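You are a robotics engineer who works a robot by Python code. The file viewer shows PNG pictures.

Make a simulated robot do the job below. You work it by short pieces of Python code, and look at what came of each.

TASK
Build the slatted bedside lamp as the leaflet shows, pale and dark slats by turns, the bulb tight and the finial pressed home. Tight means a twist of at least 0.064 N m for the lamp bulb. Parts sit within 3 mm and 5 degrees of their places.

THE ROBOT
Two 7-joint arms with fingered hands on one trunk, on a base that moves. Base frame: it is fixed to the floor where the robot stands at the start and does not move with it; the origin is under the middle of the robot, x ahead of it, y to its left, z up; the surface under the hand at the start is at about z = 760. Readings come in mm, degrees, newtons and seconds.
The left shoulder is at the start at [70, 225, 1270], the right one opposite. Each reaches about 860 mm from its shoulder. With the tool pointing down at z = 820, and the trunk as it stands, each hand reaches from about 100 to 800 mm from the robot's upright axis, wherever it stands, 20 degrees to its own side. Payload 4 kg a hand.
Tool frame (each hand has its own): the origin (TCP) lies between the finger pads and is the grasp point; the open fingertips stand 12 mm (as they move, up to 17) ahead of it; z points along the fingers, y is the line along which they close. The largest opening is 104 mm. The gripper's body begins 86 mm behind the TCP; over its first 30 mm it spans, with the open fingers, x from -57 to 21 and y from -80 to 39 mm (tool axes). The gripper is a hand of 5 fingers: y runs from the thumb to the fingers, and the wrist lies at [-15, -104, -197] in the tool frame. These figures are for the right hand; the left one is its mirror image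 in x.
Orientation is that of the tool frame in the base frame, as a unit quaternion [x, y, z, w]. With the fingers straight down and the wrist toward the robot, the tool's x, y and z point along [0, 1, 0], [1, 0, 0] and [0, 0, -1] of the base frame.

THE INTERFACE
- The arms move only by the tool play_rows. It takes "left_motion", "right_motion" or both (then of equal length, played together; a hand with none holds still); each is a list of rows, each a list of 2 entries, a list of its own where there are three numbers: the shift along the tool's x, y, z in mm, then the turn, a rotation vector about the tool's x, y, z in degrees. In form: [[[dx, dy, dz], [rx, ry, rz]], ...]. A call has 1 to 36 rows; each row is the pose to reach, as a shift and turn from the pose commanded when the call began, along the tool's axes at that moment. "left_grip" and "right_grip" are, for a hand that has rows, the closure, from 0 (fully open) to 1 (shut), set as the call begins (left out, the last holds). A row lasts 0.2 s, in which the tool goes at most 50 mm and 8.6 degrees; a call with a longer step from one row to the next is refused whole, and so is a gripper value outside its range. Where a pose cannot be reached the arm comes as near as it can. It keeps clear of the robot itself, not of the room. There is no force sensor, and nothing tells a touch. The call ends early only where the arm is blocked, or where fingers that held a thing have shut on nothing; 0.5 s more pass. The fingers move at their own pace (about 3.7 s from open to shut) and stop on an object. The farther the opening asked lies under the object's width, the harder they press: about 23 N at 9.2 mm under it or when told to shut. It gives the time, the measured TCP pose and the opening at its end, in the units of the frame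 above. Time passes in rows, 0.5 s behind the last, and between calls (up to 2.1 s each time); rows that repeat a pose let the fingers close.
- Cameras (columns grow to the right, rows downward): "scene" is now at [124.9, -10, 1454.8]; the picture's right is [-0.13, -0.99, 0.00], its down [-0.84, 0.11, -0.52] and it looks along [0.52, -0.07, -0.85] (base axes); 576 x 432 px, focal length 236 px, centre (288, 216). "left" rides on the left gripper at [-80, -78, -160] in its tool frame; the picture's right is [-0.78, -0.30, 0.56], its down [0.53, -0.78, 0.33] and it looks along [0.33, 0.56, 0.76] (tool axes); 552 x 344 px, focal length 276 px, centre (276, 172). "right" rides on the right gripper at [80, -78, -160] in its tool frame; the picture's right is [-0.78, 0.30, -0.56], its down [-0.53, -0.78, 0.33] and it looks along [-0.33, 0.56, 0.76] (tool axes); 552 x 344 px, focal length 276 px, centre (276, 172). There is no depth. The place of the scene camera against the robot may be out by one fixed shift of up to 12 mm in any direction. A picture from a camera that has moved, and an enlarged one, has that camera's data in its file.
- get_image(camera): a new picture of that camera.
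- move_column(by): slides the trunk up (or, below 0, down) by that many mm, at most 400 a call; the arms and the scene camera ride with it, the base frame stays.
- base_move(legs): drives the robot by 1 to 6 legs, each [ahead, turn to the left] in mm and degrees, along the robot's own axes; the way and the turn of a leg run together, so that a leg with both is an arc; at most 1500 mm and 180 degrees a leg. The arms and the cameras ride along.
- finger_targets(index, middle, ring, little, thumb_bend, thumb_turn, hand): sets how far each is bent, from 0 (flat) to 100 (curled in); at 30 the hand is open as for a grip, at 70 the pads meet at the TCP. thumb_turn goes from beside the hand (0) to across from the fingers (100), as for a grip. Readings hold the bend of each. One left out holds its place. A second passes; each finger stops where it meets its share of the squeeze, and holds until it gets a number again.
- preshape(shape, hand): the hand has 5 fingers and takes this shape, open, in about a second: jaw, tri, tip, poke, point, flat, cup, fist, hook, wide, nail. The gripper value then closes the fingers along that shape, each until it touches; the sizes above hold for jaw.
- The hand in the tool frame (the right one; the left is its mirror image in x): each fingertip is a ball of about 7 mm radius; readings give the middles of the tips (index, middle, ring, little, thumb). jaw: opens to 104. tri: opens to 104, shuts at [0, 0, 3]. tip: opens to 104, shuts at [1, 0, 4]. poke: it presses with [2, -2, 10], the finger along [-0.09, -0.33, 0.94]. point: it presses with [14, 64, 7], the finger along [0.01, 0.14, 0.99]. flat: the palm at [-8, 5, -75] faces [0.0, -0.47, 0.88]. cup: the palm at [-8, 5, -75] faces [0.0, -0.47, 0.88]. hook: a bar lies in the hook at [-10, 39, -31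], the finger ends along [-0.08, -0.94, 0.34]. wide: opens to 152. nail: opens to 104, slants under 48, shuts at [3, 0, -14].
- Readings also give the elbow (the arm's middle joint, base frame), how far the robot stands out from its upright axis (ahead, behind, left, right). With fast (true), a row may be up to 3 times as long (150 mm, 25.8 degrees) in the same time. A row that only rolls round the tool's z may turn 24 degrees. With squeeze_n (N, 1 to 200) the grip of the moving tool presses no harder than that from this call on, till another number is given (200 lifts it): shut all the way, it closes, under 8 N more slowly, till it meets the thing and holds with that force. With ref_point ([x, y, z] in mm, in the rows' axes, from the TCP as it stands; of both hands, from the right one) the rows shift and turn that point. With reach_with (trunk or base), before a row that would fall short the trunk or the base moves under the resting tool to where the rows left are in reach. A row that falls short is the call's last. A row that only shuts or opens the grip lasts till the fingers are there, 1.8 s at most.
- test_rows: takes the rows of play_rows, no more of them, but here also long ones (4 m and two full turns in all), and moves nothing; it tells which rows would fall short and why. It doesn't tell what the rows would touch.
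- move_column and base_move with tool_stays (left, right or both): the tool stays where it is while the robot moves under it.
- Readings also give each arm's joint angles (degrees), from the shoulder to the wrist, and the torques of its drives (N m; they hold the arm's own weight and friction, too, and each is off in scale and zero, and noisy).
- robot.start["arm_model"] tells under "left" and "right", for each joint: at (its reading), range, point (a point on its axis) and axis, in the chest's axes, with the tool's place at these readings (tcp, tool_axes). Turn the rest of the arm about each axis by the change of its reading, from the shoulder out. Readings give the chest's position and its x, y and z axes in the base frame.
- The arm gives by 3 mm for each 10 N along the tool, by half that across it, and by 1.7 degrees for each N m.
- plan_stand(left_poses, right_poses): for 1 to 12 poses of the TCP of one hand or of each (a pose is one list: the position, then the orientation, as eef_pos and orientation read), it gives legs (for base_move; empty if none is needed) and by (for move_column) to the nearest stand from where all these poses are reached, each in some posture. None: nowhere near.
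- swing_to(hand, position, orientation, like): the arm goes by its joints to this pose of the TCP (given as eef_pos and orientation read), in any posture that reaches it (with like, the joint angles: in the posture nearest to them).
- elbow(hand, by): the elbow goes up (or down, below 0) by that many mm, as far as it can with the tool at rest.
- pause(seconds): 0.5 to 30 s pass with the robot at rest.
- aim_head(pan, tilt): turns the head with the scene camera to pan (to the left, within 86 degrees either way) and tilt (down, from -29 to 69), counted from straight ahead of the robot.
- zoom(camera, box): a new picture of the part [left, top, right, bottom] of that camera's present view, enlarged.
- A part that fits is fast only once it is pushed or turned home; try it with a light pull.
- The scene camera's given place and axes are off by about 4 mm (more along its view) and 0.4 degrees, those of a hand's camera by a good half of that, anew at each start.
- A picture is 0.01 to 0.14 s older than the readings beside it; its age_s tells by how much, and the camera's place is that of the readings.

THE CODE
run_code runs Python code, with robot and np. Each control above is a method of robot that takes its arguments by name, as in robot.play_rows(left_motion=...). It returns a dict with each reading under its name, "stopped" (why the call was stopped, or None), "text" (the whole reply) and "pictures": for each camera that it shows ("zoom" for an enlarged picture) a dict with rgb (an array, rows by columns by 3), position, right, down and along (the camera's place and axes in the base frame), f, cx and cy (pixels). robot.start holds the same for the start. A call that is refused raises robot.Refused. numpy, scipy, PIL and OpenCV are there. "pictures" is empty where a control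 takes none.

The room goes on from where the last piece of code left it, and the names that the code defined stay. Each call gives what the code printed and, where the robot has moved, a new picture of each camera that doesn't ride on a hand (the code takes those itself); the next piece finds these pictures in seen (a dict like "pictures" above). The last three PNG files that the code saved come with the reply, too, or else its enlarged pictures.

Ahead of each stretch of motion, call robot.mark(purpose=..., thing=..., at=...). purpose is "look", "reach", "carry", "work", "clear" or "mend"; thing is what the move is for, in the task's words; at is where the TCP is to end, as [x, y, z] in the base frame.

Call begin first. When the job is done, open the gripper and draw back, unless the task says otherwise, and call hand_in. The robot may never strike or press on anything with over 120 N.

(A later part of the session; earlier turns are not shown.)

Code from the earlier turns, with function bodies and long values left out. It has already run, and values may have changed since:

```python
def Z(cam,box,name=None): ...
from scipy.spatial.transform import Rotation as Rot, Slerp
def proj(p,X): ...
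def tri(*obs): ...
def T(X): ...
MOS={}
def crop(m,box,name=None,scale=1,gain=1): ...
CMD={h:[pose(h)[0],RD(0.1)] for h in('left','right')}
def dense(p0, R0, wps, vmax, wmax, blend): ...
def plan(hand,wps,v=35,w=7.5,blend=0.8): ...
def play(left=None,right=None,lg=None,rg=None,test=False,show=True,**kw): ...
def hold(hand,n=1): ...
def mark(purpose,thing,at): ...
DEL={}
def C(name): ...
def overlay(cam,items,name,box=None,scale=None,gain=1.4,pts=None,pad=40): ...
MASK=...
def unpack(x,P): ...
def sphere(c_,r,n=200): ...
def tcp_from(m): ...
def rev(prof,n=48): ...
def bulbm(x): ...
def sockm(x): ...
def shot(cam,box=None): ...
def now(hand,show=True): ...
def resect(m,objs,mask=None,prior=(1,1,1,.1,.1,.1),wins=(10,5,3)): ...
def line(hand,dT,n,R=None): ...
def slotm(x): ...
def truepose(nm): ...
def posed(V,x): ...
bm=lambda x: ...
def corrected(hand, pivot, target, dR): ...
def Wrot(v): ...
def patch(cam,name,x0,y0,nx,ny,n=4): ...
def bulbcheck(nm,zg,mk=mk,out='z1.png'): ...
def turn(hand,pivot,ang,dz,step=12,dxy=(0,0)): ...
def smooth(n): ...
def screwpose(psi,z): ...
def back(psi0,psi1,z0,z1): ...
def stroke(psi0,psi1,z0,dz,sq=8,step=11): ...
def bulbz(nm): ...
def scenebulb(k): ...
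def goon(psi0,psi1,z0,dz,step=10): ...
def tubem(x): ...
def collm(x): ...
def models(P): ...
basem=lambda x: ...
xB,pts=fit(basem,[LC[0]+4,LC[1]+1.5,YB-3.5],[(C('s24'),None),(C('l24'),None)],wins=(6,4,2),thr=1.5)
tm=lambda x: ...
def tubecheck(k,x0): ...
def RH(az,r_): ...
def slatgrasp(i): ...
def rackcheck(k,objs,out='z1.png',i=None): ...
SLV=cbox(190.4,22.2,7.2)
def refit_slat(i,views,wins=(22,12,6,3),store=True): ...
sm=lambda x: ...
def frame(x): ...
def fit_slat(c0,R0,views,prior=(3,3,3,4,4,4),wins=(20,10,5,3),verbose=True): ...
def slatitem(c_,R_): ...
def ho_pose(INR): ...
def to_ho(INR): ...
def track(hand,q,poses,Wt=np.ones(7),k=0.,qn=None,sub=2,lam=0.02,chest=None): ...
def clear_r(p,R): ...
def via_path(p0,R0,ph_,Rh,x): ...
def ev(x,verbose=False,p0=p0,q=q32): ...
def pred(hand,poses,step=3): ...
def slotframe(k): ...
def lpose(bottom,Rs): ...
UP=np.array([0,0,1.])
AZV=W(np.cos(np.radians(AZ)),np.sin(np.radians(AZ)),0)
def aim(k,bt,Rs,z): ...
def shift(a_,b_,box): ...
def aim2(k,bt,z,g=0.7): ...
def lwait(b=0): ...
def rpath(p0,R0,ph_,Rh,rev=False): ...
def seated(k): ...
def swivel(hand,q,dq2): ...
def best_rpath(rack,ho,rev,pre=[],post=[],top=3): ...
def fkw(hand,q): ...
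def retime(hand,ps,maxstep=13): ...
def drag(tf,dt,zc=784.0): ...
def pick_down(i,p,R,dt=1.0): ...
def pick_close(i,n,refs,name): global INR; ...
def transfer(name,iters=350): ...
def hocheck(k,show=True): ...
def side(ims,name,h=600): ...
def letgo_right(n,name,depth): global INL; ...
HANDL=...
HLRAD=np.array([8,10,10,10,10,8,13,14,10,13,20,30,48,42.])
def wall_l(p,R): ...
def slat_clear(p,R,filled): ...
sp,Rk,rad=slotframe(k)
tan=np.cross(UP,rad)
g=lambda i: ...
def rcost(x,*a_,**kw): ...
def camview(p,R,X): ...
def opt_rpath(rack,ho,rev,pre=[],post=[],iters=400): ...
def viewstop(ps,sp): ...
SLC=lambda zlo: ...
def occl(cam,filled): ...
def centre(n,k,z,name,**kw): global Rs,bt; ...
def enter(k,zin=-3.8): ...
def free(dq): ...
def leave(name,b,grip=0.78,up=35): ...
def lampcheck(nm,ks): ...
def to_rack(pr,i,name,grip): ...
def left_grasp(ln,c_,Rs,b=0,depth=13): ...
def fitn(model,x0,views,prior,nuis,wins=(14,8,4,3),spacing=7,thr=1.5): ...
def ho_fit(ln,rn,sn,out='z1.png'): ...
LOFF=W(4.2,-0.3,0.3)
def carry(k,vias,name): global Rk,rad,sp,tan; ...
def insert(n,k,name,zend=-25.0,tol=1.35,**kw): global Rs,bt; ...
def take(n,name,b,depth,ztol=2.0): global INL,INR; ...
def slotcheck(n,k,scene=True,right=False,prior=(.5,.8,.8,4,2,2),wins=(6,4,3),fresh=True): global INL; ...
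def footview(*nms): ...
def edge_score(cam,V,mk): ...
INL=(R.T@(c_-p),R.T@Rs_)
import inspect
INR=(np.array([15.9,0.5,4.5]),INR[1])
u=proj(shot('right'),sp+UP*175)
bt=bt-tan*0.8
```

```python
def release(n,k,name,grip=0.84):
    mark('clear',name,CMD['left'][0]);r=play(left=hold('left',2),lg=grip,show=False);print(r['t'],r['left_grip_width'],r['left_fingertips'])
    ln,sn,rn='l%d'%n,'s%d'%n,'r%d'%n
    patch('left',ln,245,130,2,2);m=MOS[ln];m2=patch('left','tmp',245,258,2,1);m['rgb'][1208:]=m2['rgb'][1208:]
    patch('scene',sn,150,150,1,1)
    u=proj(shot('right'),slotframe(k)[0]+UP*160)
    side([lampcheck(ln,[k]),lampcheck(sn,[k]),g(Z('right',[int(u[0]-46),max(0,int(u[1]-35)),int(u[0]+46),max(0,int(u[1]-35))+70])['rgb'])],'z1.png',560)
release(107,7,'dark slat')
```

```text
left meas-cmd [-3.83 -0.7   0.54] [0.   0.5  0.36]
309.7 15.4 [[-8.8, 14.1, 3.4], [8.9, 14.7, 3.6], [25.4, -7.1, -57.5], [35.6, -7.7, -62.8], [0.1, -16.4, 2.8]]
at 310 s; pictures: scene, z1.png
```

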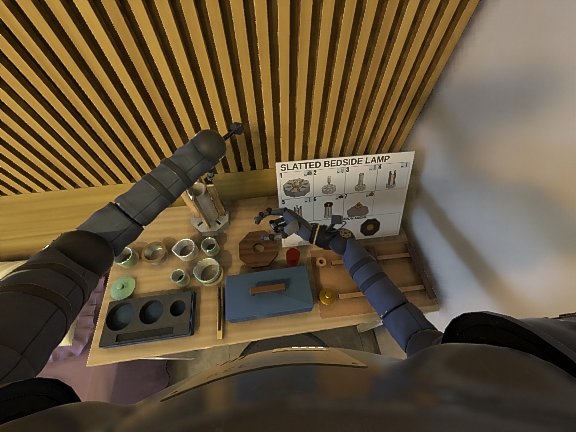

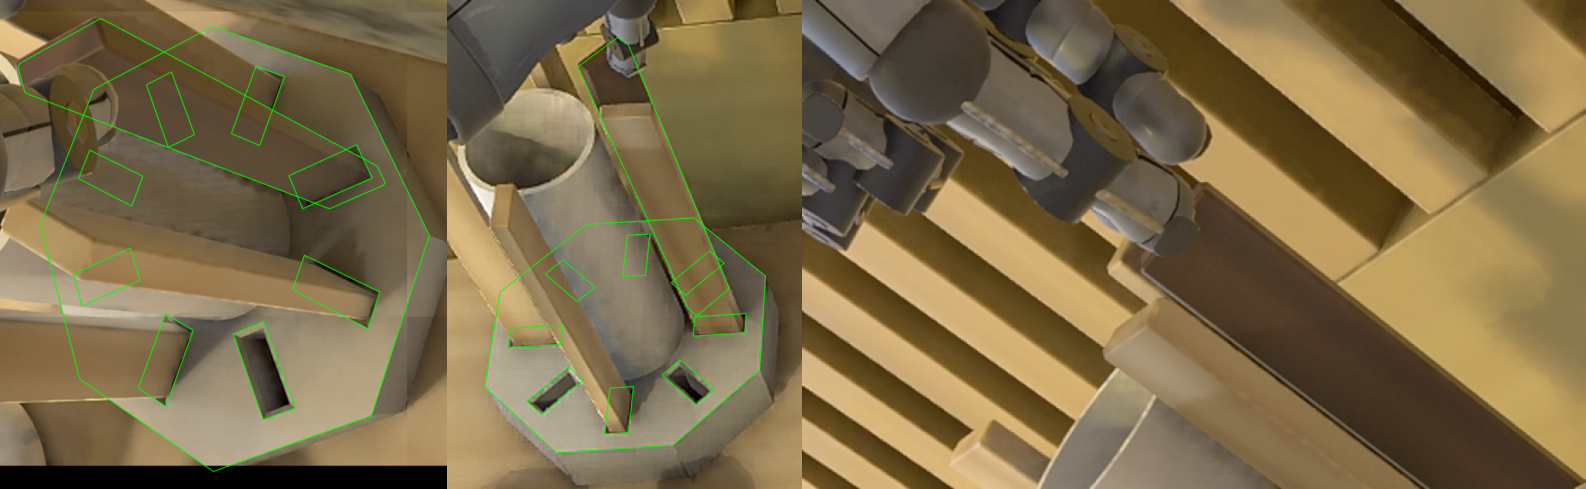

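```python
def leave(name,b,grip=0.78,up=25):
    p0,R0=CMD['left'];pw,Rw=lwait(b);sl=Slerp([0,1],Rot.from_matrix([R0,Rw]))
    pm=(p0+pw)/2;pm[2]=1075
    pl=dense(p0,R0,[(p0+UP*up,R0,0.5),(pm,sl(0.5).as_matrix()),(pw,Rw)],35,7.6,0.8);pred('left',pl)
    n,tx=play(left=pl,test=True);assert tx.startswith('every row'),tx
    print('wall',min(wall_l(p-LOFF,R) for p,R in pl));assert min(wall_l(p-LOFF,R) for p,R in pl)>6
    mark('clear',name,pw);r=play(left=pl,lg=grip);assert not r['stopped']
leave('dark slat',20);FILLED=[4,0,6,2,7]
pg,Rg=slatgrasp(3); pr_next=retime('right',opt_rpath((pg+UP*40,Rg),CMD['right'],True,iters=500))
to_rack(pr_next,3,'dark slat',0.745)
p,R=rackcheck(108,[2,7],i=3); print(refit_slat(3,[(C('r108'),MASK['r2'])]),refit_slat(2,[(C('r108'),MASK['r2'])],store=False))
```

```text
pred left 20 elbow t 425.0 523.0 qmin [ 49.  19. -74.  78.   8. -94.   5.] qmax [ 64.  38. -57. 127.  49. -67.  86.] step 6.0 end [ 64.  37. -74. 127.  49. -67.   5.]
wall 22.005533675932497
t 314.2 stopped None chest [ 118.17  111.14 1348.5 ]
  left T [ 556.65  130.36 1097.2 ] y [ 0.26 -0.96 -0.01] z [ 0.33  0.09 -0.94] w 21.8 q [ 63.  37. -74. 127.  49. -68.   6.] elbow [ 436.  518. 1229.]
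  right T [558.44 125.35 955.  ] y [ 0.98  0.21 -0.02] z [-0.21  0.98  0.01] w 40.0 q [  0.  11. -19.  81. 111. -49. -15.] elbow [ 211. -171. 1026.]
   left meas-cmd [-4.55  0.36 -1.1 ] [0.25 0.32 0.21]
rpath 33.8 (22, 410, -230, -285, 35, 22, np.float64(11.0), array([-18.,  11.,  -6., 110., -28., -97.,  98.])) [  0.34   0.94  -2.68   3.53 910.1  951.    12.08  10.52   0.12  -1.61 -18.32  14.17]
 pred right 27 elbow t -233.0 -173.0 qmin [-22.  11. -27.  82. -28. -97. -15.] qmax [  0.  23.   3. 128. 111. -25. 101.] step 14.0 end [-18.  11.  -7. 106. -28. -94. 101.]
t 320.1 stopped None chest [ 118.08  111.12 1348.5 ]
  left T [ 556.45  130.33 1097.  ] y [ 0.26 -0.96 -0.01] z [ 0.32  0.09 -0.94] w 21.8 q [ 63.  37. -74. 127.  49. -68.   6.] elbow [ 436.  518. 1229.]
  right T [ 427.82 -230.35  797.3 ] y [-0.02 -1.    0.  ] z [ 0. -0. -1.] w 27.7 q [-18.  12.  -8. 105. -28. -94. 102.] elbow [ 112. -177. 1035.]
   right meas-cmd [ 1.02  0.41 -0.5 ] [-0.11 -0.12 -0.09]
[[9.6, 20.2, 3.9], [-9.1, 19.6, 4.3], [-23.9, -6.8, -55.6], [-35.6, -9.3, -61.2], [0.4, -21.0, 3.0]]
[ 0.43 -2.06 -0.65  0.03 -0.   -0.  ] true [ 428.36 -232.51  799.72] true-cmd [ 1.56 -1.75  1.92] [-0.18 -0.11 -0.08]
fit [ 442.36 -232.41   -2.11] +- [0.04 0.02 0.03] ['v0/0 n154 0.19']
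fit [ 442.13 -193.16   -0.43] +- [0.04 0.02 0.02] ['v0/0 n155 0.26']
[ 442.36 -232.41   -2.11] [ 442.13 -193.16   -0.43]
at 320 s; pictures: scene, z1.png
```

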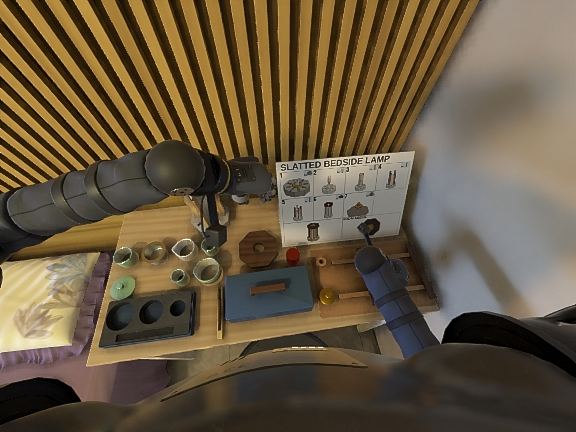

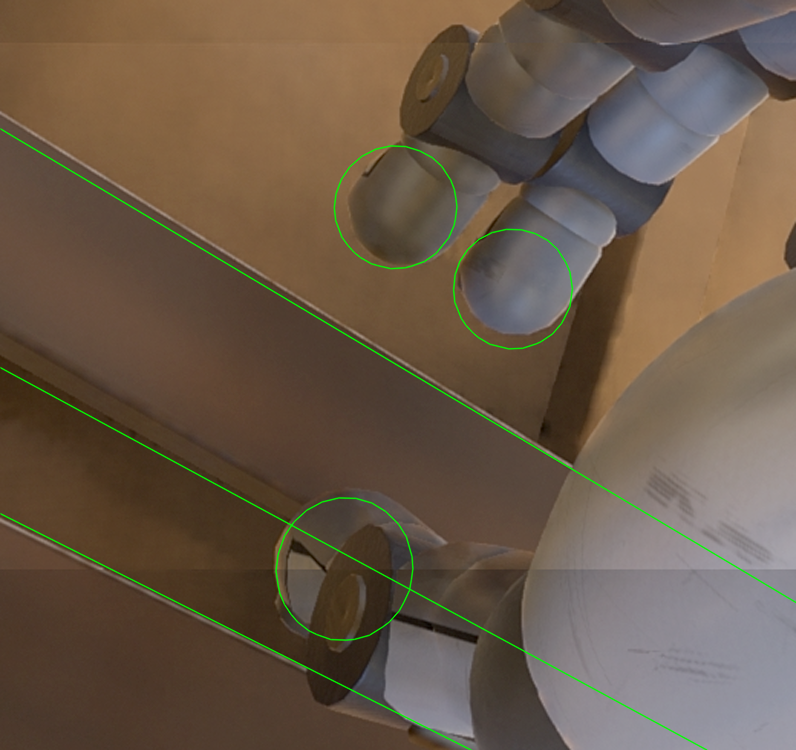

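```python
print({k:np.round(v,2).tolist() for k,v in DEL.items() if k[0]=='r' and MOS[k]['position'][2]<1020 and T(np.array(MOS[k]['position']))[1]<-20})
DEL['r108']=np.array([-0.8,-0.4,0.1,0,0,0])
vw=[(C('r108'),MASK['r2'])]
print(refit_slat(3,vw),refit_slat(2,vw),refit_slat(7,vw,store=False));p,R=truepose('r108');print(T(p-CMD['right'][0]))
```

```text
{'r28': [-2.53, -0.06, 0.58, -0.02, -0.03, 0.07], 'r29': [-0.53, 0.66, 0.19, -0.0, 0.02, 0.01], 'r30': [-0.92, 1.16, 0.92, 0.01, -0.01, -0.03], 'r31': [-0.42, 0.93, 0.81, -0.05, -0.01, 0.06], 'r32': [0.9, -0.07, 0.54, 0.01, 0.0, -0.03], 'r51': [-0.38, 2.07, 1.6, -0.04, 0.0, 0.01], 'r52': [0.3, -1.04, -0.82, 0.02, 0.04, 0.05], 'r53': [1.31, -0.72, -0.82, 0.04, 0.01, -0.03], 'r54': [0.5, -0.31, -0.42, -0.01, 0.05, 0.03], 'r55': [-0.91, -0.47, -0.21, -0.05, -0.01, 0.09], 'r56': [-2.04, 1.08, -0.36, -0.06, -0.04, 0.06], 'r57': [-1.6, -0.76, 0.6, 0.01, -0.03, 0.07], 'r58': [-2.2, -0.29, 1.64, -0.02, -0.04, 0.05], 'r67': [-1.29, 1.29, -1.25, 0.03, 0.04, 0.07], 'r68': [-2.24, -0.2, 0.03, -0.03, -0.06, 0.05], 'r81': [-1.41, -0.19, -0.64, -0.04, -0.06, 0.05], 'r82': [0.06, -0.56, 0.67, -0.02, -0.02, 0.08], 'r94': [-1.13, -0.35, 0.16, 0.0, -0.01, 0.02], 'r95': [0.92, -1.47, 0.45, 0.04, 0.01, -0.02], 'r108': [0.43, -2.06, -0.65, 0.03, -0.0, -0.0]}
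fit [ 441.88 -230.29   -2.17] +- [0.04 0.03 0.03] ['v0/0 n153 0.44']
fit [ 441.68 -191.66   -0.41] +- [0.04 0.03 0.03] ['v0/0 n154 0.52']
fit [ 437.42 -371.23    1.72] +- [19.99  0.6   0.13] ['v0/0 n54 0.38']
[ 441.88 -230.29   -2.17] [ 441.68 -191.66   -0.41] [ 437.42 -371.23    1.72]
[ 1.37 -0.44  0.09]
at 320 s; pictures: none, as the robot has not moved
```

```python
dq=pick_down(3,p,R,-1.2)
if dq[3]>-1.2:
    pick_close(3,109,[2],'dark slat')
else:
    p,R=rackcheck(109,[2],i=3)
```

```text
right meas-cmd [ 0.13 -0.26  0.99] [-0.18  0.13 -0.1 ]
dq [-0.06  0.38  0.54  0.3  -0.03  0.03 -0.08] [[9.6, 20.2, 3.9], [-9.1, 19.6, 4.3]]
   right meas-cmd [ 0.03 -0.27  0.89] [-0.18  0.13 -0.1 ]
18.9 [[9.3, 15.6, 4.4], [-9.2, 14.8, 4.3], [-25.1, -6.6, -62.8], [-36.1, -6.9, -67.9], [1.3, -17.8, 3.1]]
   right meas-cmd [ 1.74 -1.76  0.39] [-0.18  0.13 -0.1 ]
18.9 [[9.3, 15.6, 4.4], [-9.2, 14.8, 4.3], [-25.0, -4.7, -65.3], [-36.0, -5.9, -70.7], [1.3, -17.8, 3.1]]
[ 0.65 -2.   -0.56  0.02  0.01  0.01] true [ 427.91 -233.44  823.77] true-cmd [ 2.39 -2.95  2.36] [-0.25  0.24 -0.06]
fit [ 0.73 -1.33 -0.85  2.39 -0.26 -1.64] +- [0.16 0.3  0.68 1.17 0.3  0.14] ['v0/0 n202 0.04']
[15.75  0.92  4.65] [ 2.39 -0.24 -0.64]
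at 324 s; pictures: scene, z1.png
```

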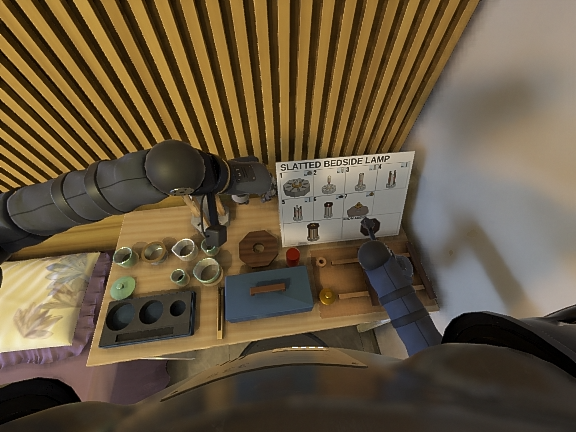

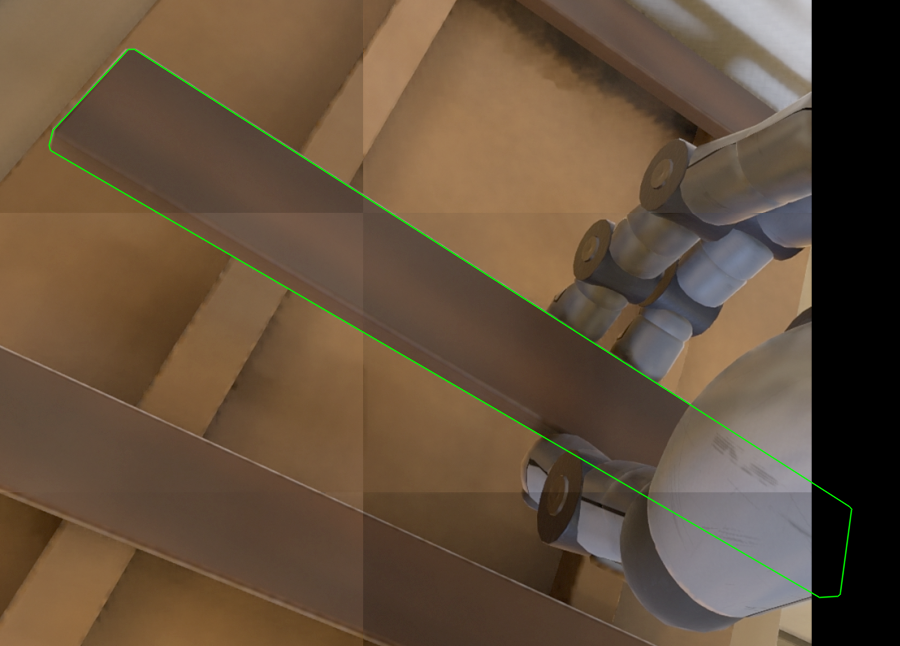

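```python
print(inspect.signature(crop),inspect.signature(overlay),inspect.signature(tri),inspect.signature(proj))
p,R=truepose('l98')
items=[(sphere(p+R@np.array(f_),7.3),'hull') for f_ in [[-8.1,7.6,3.9],[8.7,8.6,3.7]]]
im=overlay(C('r98'),items,None,box=[200,200,900,800])
from PIL import Image, ImageDraw
print(type(im), getattr(im,'size',None) if not isinstance(im,np.ndarray) else im.shape)
side([im],'z1.png',800)
print(HANDL.round().tolist(),HLRAD)
```

```text
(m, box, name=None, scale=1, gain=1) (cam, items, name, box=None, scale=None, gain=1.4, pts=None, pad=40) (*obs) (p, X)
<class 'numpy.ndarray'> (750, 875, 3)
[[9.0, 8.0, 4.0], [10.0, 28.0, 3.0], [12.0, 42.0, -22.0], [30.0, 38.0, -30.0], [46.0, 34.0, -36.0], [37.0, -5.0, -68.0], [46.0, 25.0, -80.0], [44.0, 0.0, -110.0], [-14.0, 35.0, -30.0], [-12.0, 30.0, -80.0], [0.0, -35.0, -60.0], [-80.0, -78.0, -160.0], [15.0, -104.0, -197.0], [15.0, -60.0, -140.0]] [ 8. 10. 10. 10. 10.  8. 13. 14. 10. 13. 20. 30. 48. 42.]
at 324 s; pictures: z1.png
```

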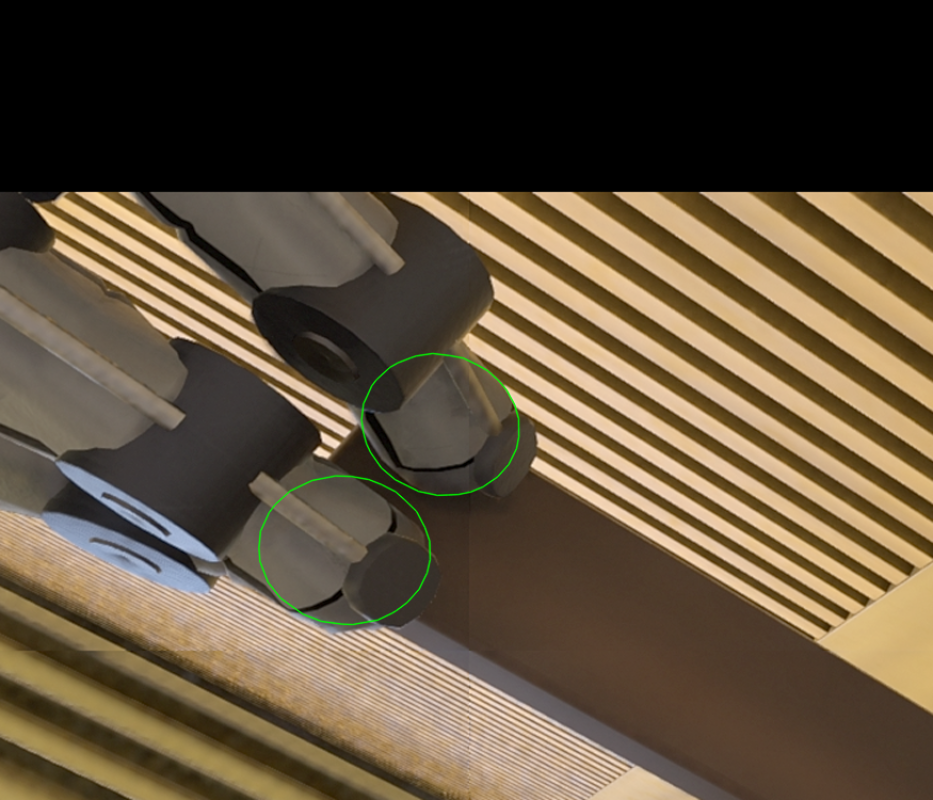

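```python
c=C('r98')
def ray(c,u,v): return np.array(c['along'])+(u-c['cx'])/c['f']*np.array(c['right'])+(v-c['cy'])/c['f']*np.array(c['down'])
o=R.T@(np.array(c['position'])-p);print(o)
for uv in [(137,513),(325,350),(225,560),(385,580)]:
    d=R.T@ray(c,200+uv[0]*.75,200+uv[1]*.75)
    print(uv,[(o+d*(y-o[1])/d[1]).round(1).tolist() for y in (10,15,20,25,30)])
```

```text
[-73.93 160.67  23.38]
(137, 513) [[-15.7, 10.0, -11.1], [-17.7, 15.0, -10.0], [-19.6, 20.0, -8.8], [-21.5, 25.0, -7.7], [-23.5, 30.0, -6.5]]
(325, 350) [[8.4, 10.0, -8.7], [5.7, 15.0, -7.6], [3.0, 20.0, -6.5], [0.2, 25.0, -5.5], [-2.5, 30.0, -4.4]]
(225, 560) [[-15.7, 10.0, -3.2], [-17.7, 15.0, -2.4], [-19.6, 20.0, -1.5], [-21.5, 25.0, -0.6], [-23.5, 30.0, 0.3]]
(385, 580) [[-9.9, 10.0, 8.4], [-12.0, 15.0, 8.9], [-14.1, 20.0, 9.4], [-16.3, 25.0, 9.9], [-18.4, 30.0, 10.4]]
at 324 s; pictures: none, as the robot has not moved
```

```python
INR=(np.array([15.8,0.0,4.5]),INR[1])
transfer('dark slat',400)
take(110,'dark slat',20,10,ztol=1.0)
```

```text
rpath 21.8 (22, 402, -227, -251, 27, 13, np.float64(7.0), array([ -0.,   7., -13.,  80., 105., -55., -15.])) [  0.33   0.8   17.18  11.22 862.34 929.5   -7.61  15.09  -0.62  -9.59   0.49  22.42]
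t 329.4 stopped None chest [ 118.32  110.05 1350.1 ]
  left T [ 556.48  130.13 1097.2 ] y [ 0.26 -0.96 -0.  ] z [ 0.32  0.09 -0.94] w 21.8 q [ 63.  37. -74. 127.  49. -68.   6.] elbow [ 435.  517. 1231.]
  right T [558.82 124.8  953.7 ] y [0.98 0.22 0.01] z [-0.22  0.98 -0.01] w 19.1 q [  1.  11. -18.  80. 111. -50. -17.] elbow [ 211. -169. 1025.]
   right meas-cmd [ 0.65 -1.09 -0.32] [-0.25 -0.08  0.02]
[[9.3, 15.6, 4.4], [-9.2, 14.8, 4.3], [-25.4, -4.0, -65.0], [-36.0, -5.9, -70.7], [-0.2, -18.8, 2.4]]
L true-cmd [-4.13 -0.62 -1.32] R true-cmd [ 1.37 -1.78 -0.68]
fitn [-0.5   1.09  1.54 -1.2  -0.84  0.63] nuis [0.   1.71 0.53] ['n151 0.34', 'n236 0.22', 'n42 0.39']
slat top [ 556.85  125.67 1063.79] axis [-0.009, -0.012, 1.0]
   left meas-cmd [-3.48 -0.27 -1.18] [-0.06 -0.07 -0.05]
L true-cmd [-4.18 -0.15  0.33] R true-cmd [ 1.56 -1.68 -0.74]
fitn [-0.27  0.1   0.2  -0.94  0.72  0.72] nuis [0.   1.6  0.68] ['n182 0.33', 'n226 0.29', 'n40 0.54']
slat top [ 555.64  126.5  1063.45] axis [-0.023, -0.002, 1.0]
centring [-1.09  0.34 -2.01]
   left meas-cmd [-3.99 -0.07 -0.67] [ 0.05 -0.05 -0.03]
332.3 2.1 [[-9.0, 8.0, 4.6], [7.5, 8.5, 4.8], [25.5, -7.1, -58.6], [36.3, -7.5, -65.0], [-0.1, -9.4, 3.1]]
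L true-cmd [-3.94 -0.4   0.27] R true-cmd [ 1.45 -1.63 -0.67]
fitn [ 0.2   0.68  0.09 -0.79  0.05  0.53] nuis [0.   1.06 0.61] ['n172 0.37', 'n207 0.57', 'n40 0.48']
slat top [ 555.52  125.48 1063.99] axis [-0.017, -0.013, 1.0]
in tool [ 0.64 -0.57  3.3 ]
   right meas-cmd [ 0.83 -0.96 -0.32] [-0.16  0.06  0.02]
333.9 2.3 [[-9.5, 9.5, 4.1], [8.9, 6.8, 3.7], [25.4, -3.7, -66.1], [37.6, -5.8, -70.3], [-0.1, -9.4, 3.1]]
L true-cmd [-4.   -0.44  0.2 ] R true-cmd [ 1.48 -1.69 -0.7 ]
fitn [ 0.28  1.26  1.29  3.15  0.94 -0.47] nuis [0.   1.64 0.54] ['n168 0.56', 'n216 0.23', 'n39 0.42']
slat top [ 554.95  125.61 1064.22] axis [-0.013, 0.005, 1.0]
in tool [ 0.25 -0.69  2.83] bottom [-62.34   1.69 172.01]
at 334 s; pictures: scene, z1.png, z2.png, z3.png
```

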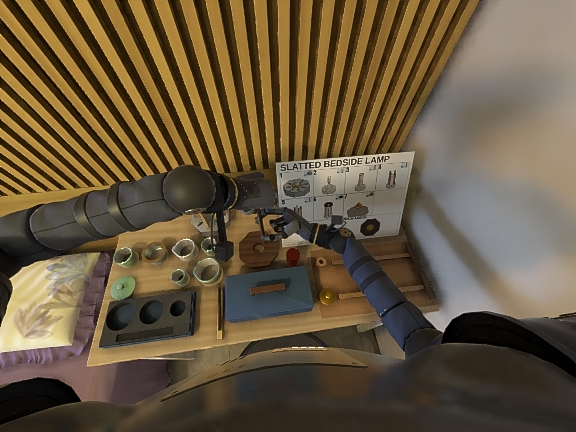

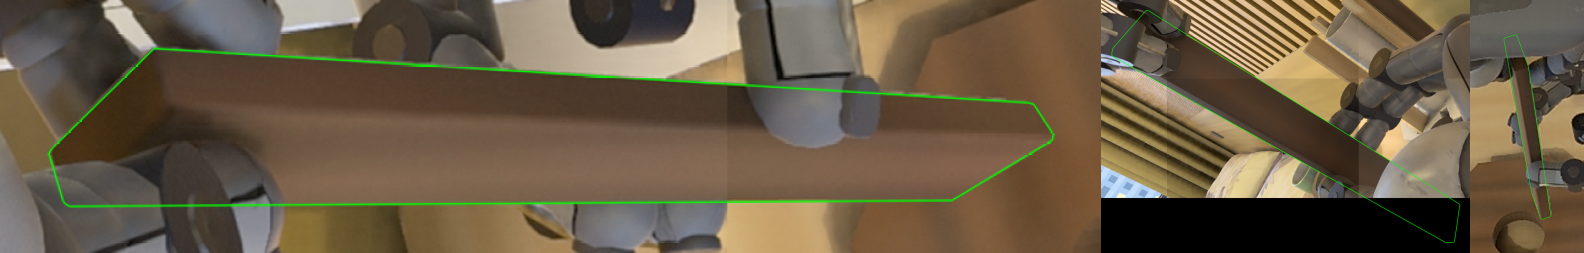

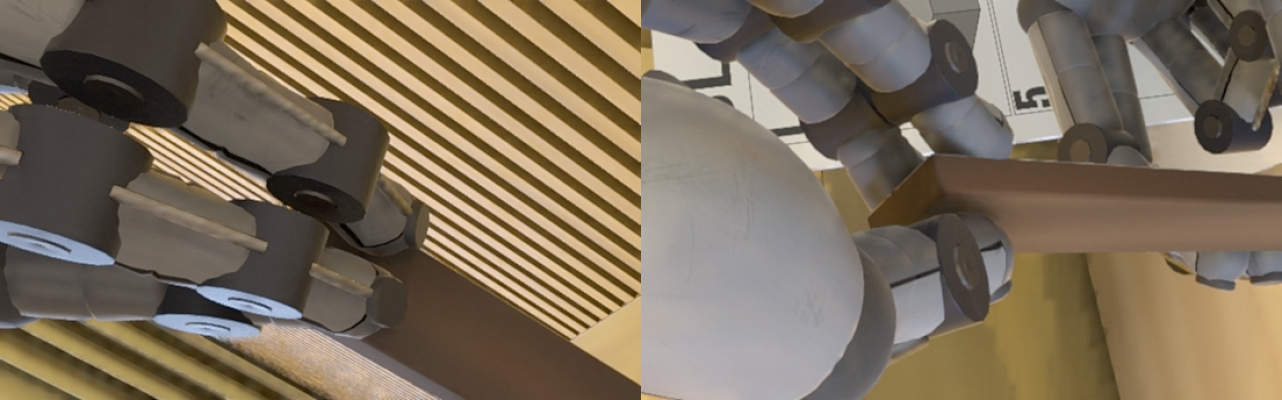

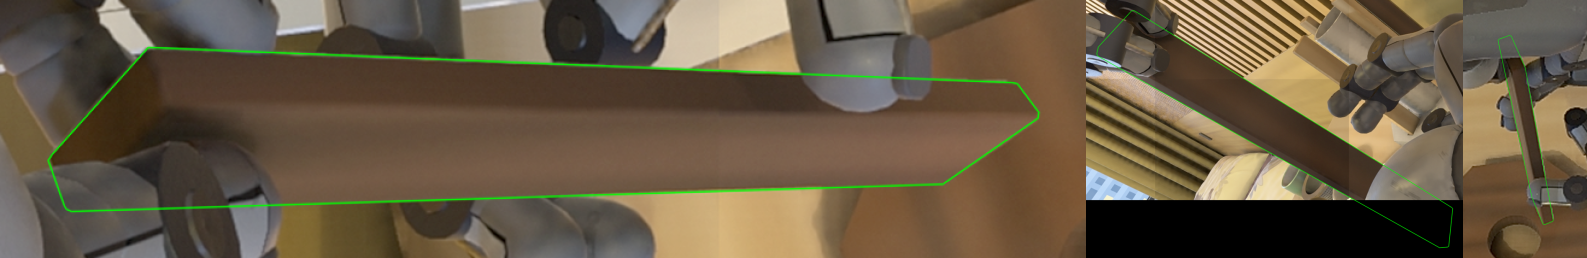

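```python
carry(1,[(-120,59,75,0.35,1),(-28,87,65,0.6,0.9),(14,60,50,0.8,0.7),(20,13,36,1,0.55)],'dark slat')
bt,Rs=slotcheck(114,1)
```

```text
pred left 22 elbow t 519.0 624.0 qmin [ 58.  37. -77.  84.  42. -63. -29.] qmax [ 62.  64. -73. 128.  73. -41.   4.] step 5.0 end [ 60.  45. -75.  84.  59. -41. -15.]
22 wall 5.748498822383681 slat [21. 23. 37. 35. 29. 20. 10.  6. 15. 17. 10.  7.  6.  6.]
Traceback (most recent call last):
  File "code131", line 1, in <module>
    carry(1,[(-120,59,75,0.35,1),(-28,87,65,0.6,0.9),(14,60,50,0.8,0.7),(20,13,36,1,0.55)],'dark slat')
    ~~~~~^^^^^^^^^^^^^^^^^^^^^^^^^^^^^^^^^^^^^^^^^^^^^^^^^^^^^^^^^^^^^^^^^^^^^^^^^^^^^^^^^^^^^^^^^^^^^^
  File "code106", line 30, in carry
    assert tx.startswith('every row') and wl_>8 and sc_.min()>4.5,tx
           ^^^^^^^^^^^^^^^^^^^^^^^^^^^^^^^^^^^^^^^^^^^^^^^^^^^^^^
AssertionError: every row is in reach
left fingertips at the last pose, as now bent (base frame): [[797.0, 229.0, 974.0], [811.0, 239.0, 980.0], [797.0, 243.0, 1052.0], [805.0, 250.0, 1059.0], [794.0, 249.0, 978.0]]
at 334 s; pictures: scene
```

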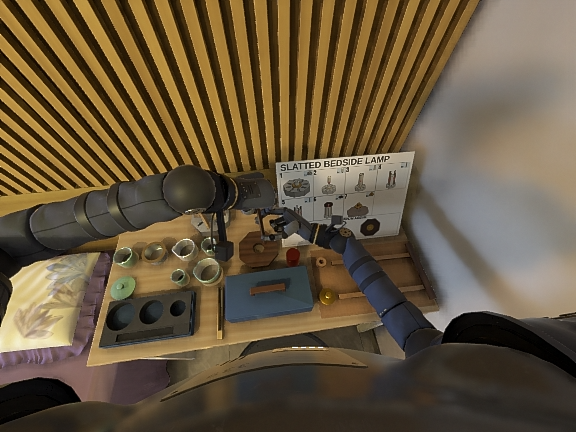

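```python
carry(1,[(-120,59,75,0.35,1),(-28,87,65,0.6,0.9),(15,56,50,0.8,0.7),(17,20,38,0.92,0.55)],'dark slat')
bt,Rs=slotcheck(114,1)
```

```text
pred left 22 elbow t 518.0 624.0 qmin [ 58.  37. -77.  84.  42. -63. -29.] qmax [ 62.  64. -73. 128.  73. -41.   4.] step 5.0 end [ 60.  45. -75.  84.  59. -41. -15.]
22 wall 7.829741135442077 slat [23. 21. 35. 37. 29. 21. 10.  4. 11. 15.  9.  6.  6.  6.]
Traceback (most recent call last):
  File "code132", line 1, in <module>
    carry(1,[(-120,59,75,0.35,1),(-28,87,65,0.6,0.9),(15,56,50,0.8,0.7),(17,20,38,0.92,0.55)],'dark slat')
    ~~~~~^^^^^^^^^^^^^^^^^^^^^^^^^^^^^^^^^^^^^^^^^^^^^^^^^^^^^^^^^^^^^^^^^^^^^^^^^^^^^^^^^^^^^^^^^^^^^^^^^
  File "code106", line 30, in carry
    assert tx.startswith('every row') and wl_>8 and sc_.min()>4.5,tx
           ^^^^^^^^^^^^^^^^^^^^^^^^^^^^^^^^^^^^^^^^^^^^^^^^^^^^^^
AssertionError: every row is in reach
left fingertips at the last pose, as now bent (base frame): [[797.0, 229.0, 974.0], [811.0, 239.0, 980.0], [797.0, 243.0, 1052.0], [805.0, 250.0, 1059.0], [794.0, 249.0, 978.0]]
at 334 s; pictures: scene
```

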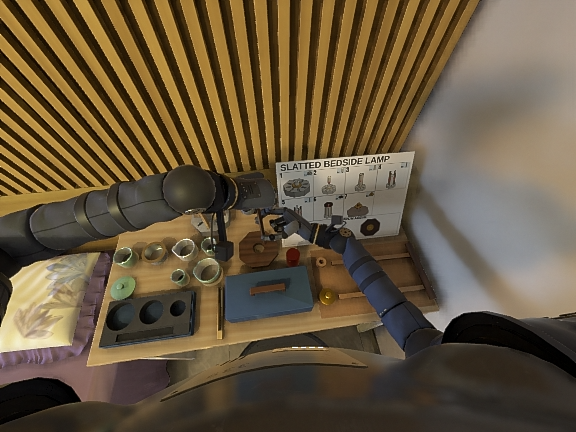

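```python
def cpath(k,vias,last=((2,0,25,1,0.55),(0.3,0,4,1,0.4))):
    sp,Rk,rad=slotframe(k);tan=np.cross(UP,rad);p0,R0=CMD['left'];Rs0=R0@INL[1];rv=Rot.from_matrix(Rk@Rs0.T).as_rotvec()
    wp=[(p0+AZV*40,R0,0.7)]+[(*lpose(sp+rad*a_+tan*b_+UP*z_,Rot.from_rotvec(rv*f_).as_matrix()@Rs0),v_) for a_,b_,z_,f_,v_ in list(vias)+list(last)]
    pl=plan('left',wp,v=32,w=7.6,blend=1.0)
    return pl,np.array([wall_l(p-LOFF,R) for p,R in pl]),np.array([slat_clear(p,R,FILLED) for p,R in pl])
for vias in ([(-120,59,75,0.1,1),(-26,90,65,0.2,0.9),(22,60,50,0.3,0.6),(19,14,38,0.6,0.45)],[(-120,59,75,0.2,1),(-26,90,65,0.4,0.9),(24,56,50,0.6,0.6),(16,10,38,0.8,0.45)],[(-120,59,75,0.0,1),(-26,90,65,0.0,0.9),(24,56,50,0.1,0.6),(15,10,38,0.4,0.45)]):
    pl,wl_,sc_=cpath(1,vias);print(len(pl),wl_[-13:].round(),sc_[-13:].round())
```

```text
25 [86. 68. 51. 37. 26. 17. 11.  7.  7.  8.  8.  8.  8.] [33. 30. 24. 19. 11.  9. 15. 18. 13.  8.  6.  6.  6.]
24 [100.  83.  65.  47.  33.  23.  15.   9.   7.   7.   8.   8.   8.] [40. 34. 29. 22. 17. 10.  9. 16. 15.  9.  6.  6.  6.]
26 [66. 48. 35. 26. 18. 12.  9.  8.  8.  8.  8.  8.  8.] [27. 22. 17.  9. 10. 15. 18. 14. 10.  8.  6.  6.  6.]
at 334 s; pictures: none, as the robot has not moved
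```

```python
def carry2(k,vias,name,wmin=6.4,**kw):
    global sp,Rk,rad,tan
    sp,Rk,rad=slotframe(k);tan=np.cross(UP,rad);pl,wl_,sc_=cpath(k,vias,**kw);pred('left',pl);n,tx=play(left=pl,test=True);print(len(pl),wl_[-13:].round(),sc_[-13:].round())
    assert tx.startswith('every row') and wl_.min()>wmin and sc_.min()>4.5,tx
    mark('carry',name,pl[-1][0]-UP*13);r=play(left=pl);assert not r['stopped'];print(r['left_grip_width'],r['left_fingertips'],r['left_joint torques'])
carry2(1,[(-120,59,75,0.15,1),(-26,90,65,0.3,0.9),(24,56,50,0.5,0.6),(15,10,38,0.7,0.45)],'dark slat')
side([g(shot('left')['rgb']),g(shot('right')['rgb'])],'z2.png',500)
bt,Rs=slotcheck(114,1)
```

```text
pred left 24 elbow t 519.0 626.0 qmin [ 58.  37. -78.  84.  42. -63. -47.] qmax [ 64.  65. -74. 128.  85. -40.   4.] step 8.0 end [ 61.  46. -78.  84.  59. -40. -14.]
24 [96. 78. 59. 42. 29. 20. 13.  9.  7.  7.  8.  8.  8.] [37. 32. 27. 20. 15.  8. 12. 17. 13.  8.  6.  6.  6.]
t 339.0 stopped None chest [ 118.51  110.17 1349.7 ]
  left T [757.77 344.54 980.1 ] y [ 0.63 -0.77 -0.02] z [ 0.25  0.23 -0.94] w 0.7 q [ 61.  46. -77.  85.  59. -41. -14.] elbow [ 403.  559. 1234.]
  right T [558.95 125.32 953.7 ] y [0.98 0.22 0.01] z [-0.22  0.98 -0.01] w 42.7 q [  1.  11. -18.  80. 111. -50. -17.] elbow [ 212. -171. 1025.]
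   left meas-cmd [-5.33 -0.05 -1.26] [0.05 0.38 0.08]
0.7 [[-9.5, 9.5, 4.1], [8.9, 6.8, 3.7], [25.4, -3.7, -66.1], [37.6, -5.8, -70.3], [0.4, -9.9, 3.4]] [19.9, 2.96, 6.69, 3.1, -0.06, 0.72, -0.06]
fit [-0.13 -0.25 -0.28 -1.23  0.49  1.19] +- [0.29 0.34 0.22 0.37 0.43 0.68] ['v0/0 n59 0.26', 'v1/0 n18 0.19']
true-cmd [-4.63  0.67 -0.17] foot in tool [-58.57   2.8  173.47] 
FOOT (rad,tan,z) [3.64 0.38 4.04] rot [-0.14 -1.01 -1.2 ]
at 339 s; pictures: scene, z2.png, z1.png
```

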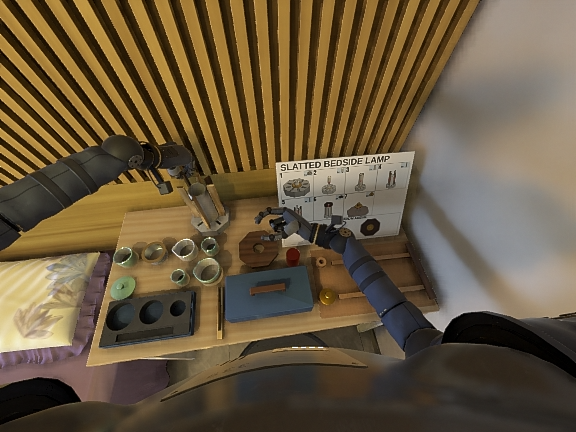

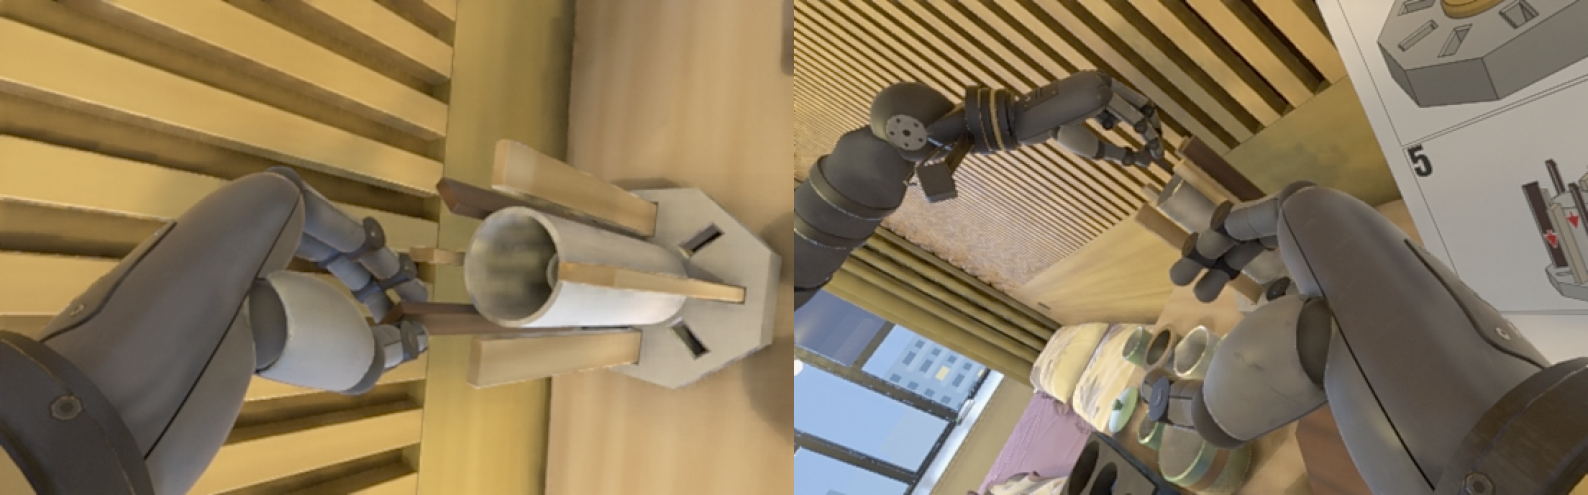

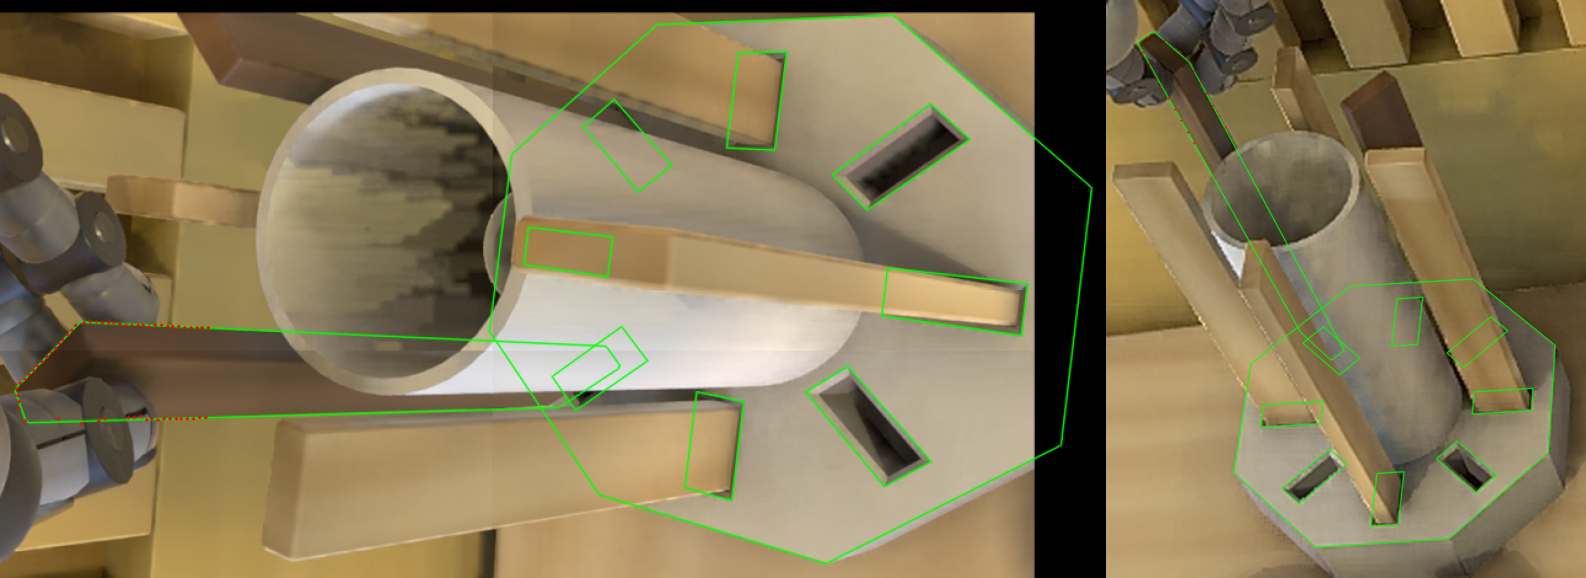

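```python
def sliver(ln,k,out='z1.png'):
    c=C(ln);sp,Rk,rad=slotframe(k);tan=np.cross(UP,rad);u=proj(c,sp+rad*8+tan*4);box=[int(u[0]-70),int(u[1]-32),int(u[0]+70),int(u[1]+32)]
    a=crop(c,box,None,scale=10,gain=1.8);b=overlay(c,slatitem(bt+Rs[:,0]*95.2,Rs)+basem(xB),None,box=box,scale=10,gain=1.8)
    Image.fromarray(np.concatenate([np.array(a),np.array(b)],0)).save(out);return box
print(sliver('l114',1), SLV.shape, np.unique(np.abs(SLV).round(2),axis=0))
```

```text
Traceback (most recent call last):
  File "code135", line 5, in <module>
    print(sliver('l114',1), SLV.shape, np.unique(np.abs(SLV).round(2),axis=0))
          ~~~~~~^^^^^^^^^^
  File "code135", line 4, in sliver
    Image.fromarray(np.concatenate([np.array(a),np.array(b)],0)).save(out);return box
                    ~~~~~~~~~~~~~~^^^^^^^^^^^^^^^^^^^^^^^^^^^^^
ValueError: zero-dimensional arrays cannot be concatenated
at 339 s; pictures: none, as the robot has not moved
```

```python
def sliver(ln,k,out='z1.png'):
    c=C(ln);sp,Rk,rad=slotframe(k);tan=np.cross(UP,rad);u=proj(c,sp+rad*8+tan*4);box=[int(u[0]-70),int(u[1]-32),int(u[0]+70),int(u[1]+32)]
    a=overlay(c,[],None,box=box,scale=10,gain=1.8);b=overlay(c,slatitem(bt+Rs[:,0]*95.2,Rs)+basem(xB),None,box=box,scale=10,gain=1.8)
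    Image.fromarray(np.concatenate([np.array(a),np.array(b)],0)).save(out);return box
print(sliver('l114',1), SLV.shape, np.unique(np.abs(SLV).round(2),axis=0))
```

```text
[1555, 878, 1695, 942] (24, 3) [[94.5 10.4  3.6]
 [94.5 11.1  2.9]
 [95.2 10.4  2.9]]
at 339 s; pictures: z1.png
```

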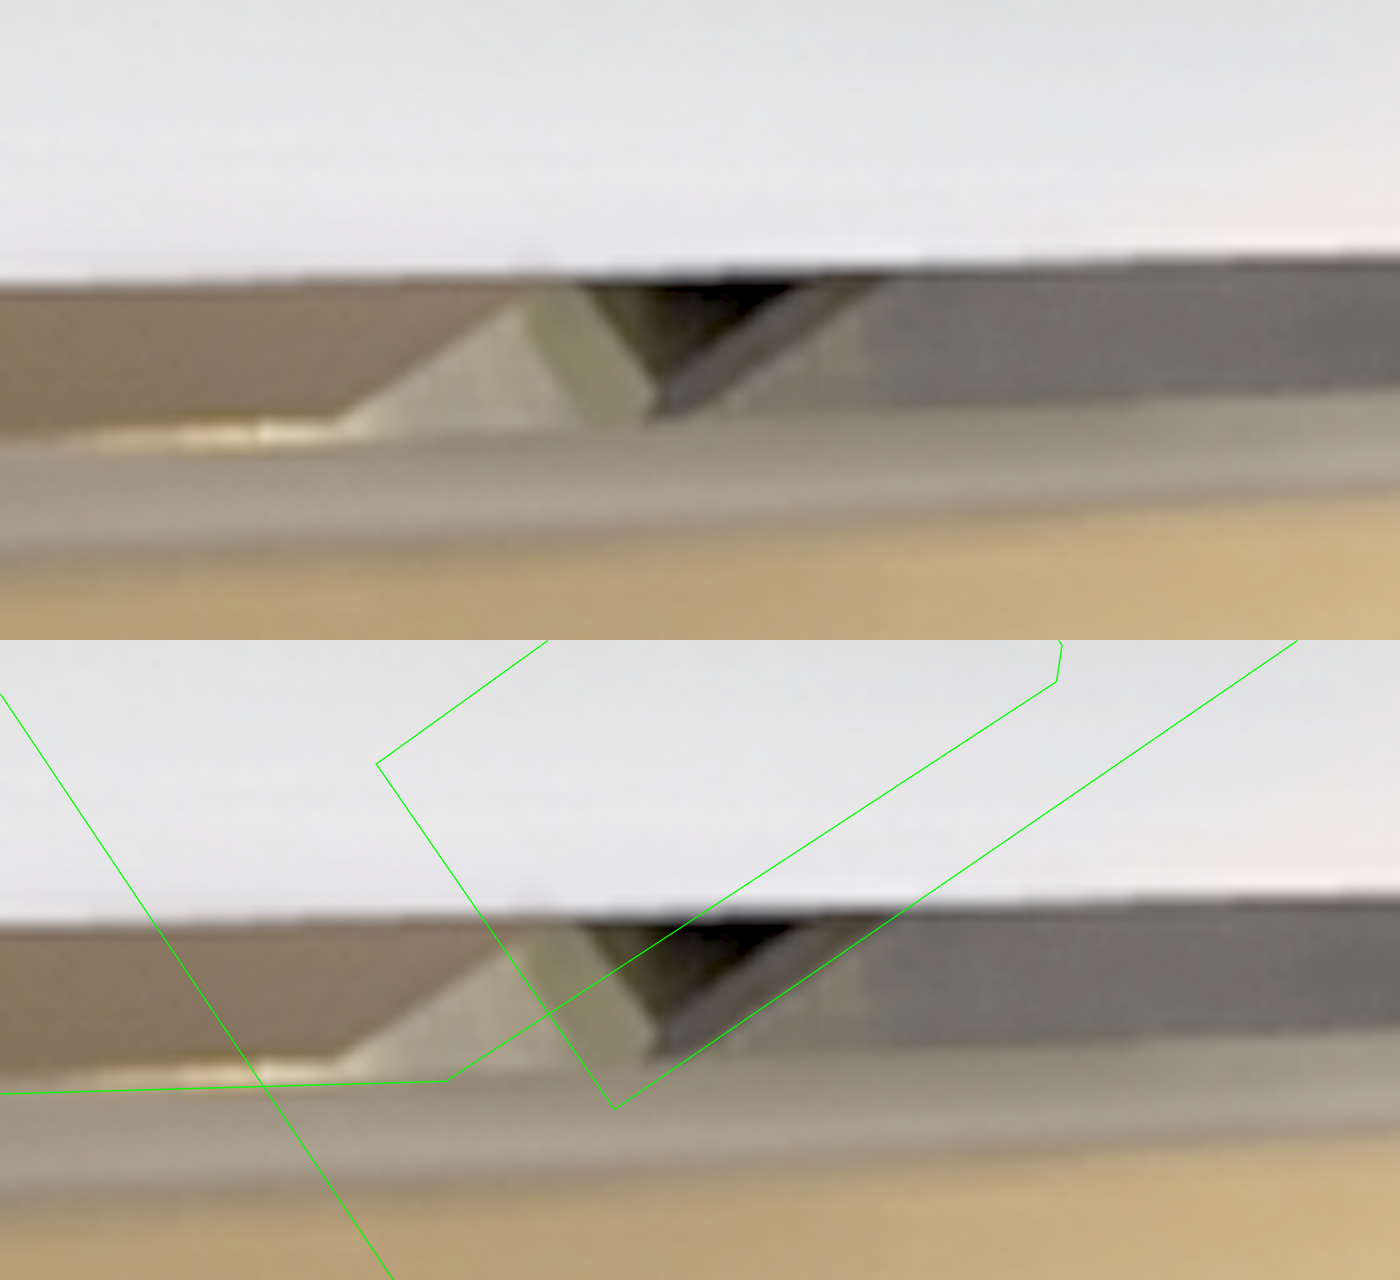

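```python
def footfix(ln,k,box,um,uo):
    global bt,Rs,INL
    c=C(ln);o=np.array(c['position']);P=[]
    for u in (um,uo):
        d=ray(c,box[0]+u[0]/10,box[1]+u[1]/10);P.append(o+d*(bt[2]-o[2])/d[2])
    top=bt+Rs[:,0]*190.4;bt=bt+P[1]-P[0];ax=(top-bt)/np.linalg.norm(top-bt);Rs=Rot.from_rotvec(np.cross(Rs[:,0],ax)).as_matrix()@Rs
    p,R=truepose(ln);INL=(R.T@(bt+Rs[:,0]*95.2-p),R.T@Rs);sp,Rk,rad=slotframe(k);B=np.stack([rad,np.cross(UP,rad),UP])
    print('FOOT',B@(bt-sp),'rot',B@np.degrees(Rot.from_matrix(Rs@Rk.T).as_rotvec()))
footfix('l114',1,[1555,878],(445,441),(333,420))
centre(115,1,1.0,'dark slat');box=sliver('l115',1,'z2.png')
```

```text
FOOT [ 6.08 -1.8   4.04] rot [-0.79 -1.75 -1.2 ]
   left meas-cmd [-4.31  0.75 -1.02] [-0.01  0.09  0.12]
340.0 [19.92, 3.51, 6.63, 3.06, -0.04, 0.8, -0.02]
fit [ 0.03  0.   -0.06  0.28 -0.31 -0.42] +- [0.33 0.35 0.22 0.44 0.49 0.8 ] ['v0/0 n67 0.24', 'v1/0 n17 0.25']
true-cmd [-4.16  0.46 -0.34] foot in tool [-57.45   3.87 173.87] 
FOOT (rad,tan,z) [-0.18 -0.5   0.72] rot [-0.04  0.15  0.46]
at 340 s; pictures: scene, z1.png, z2.png
```

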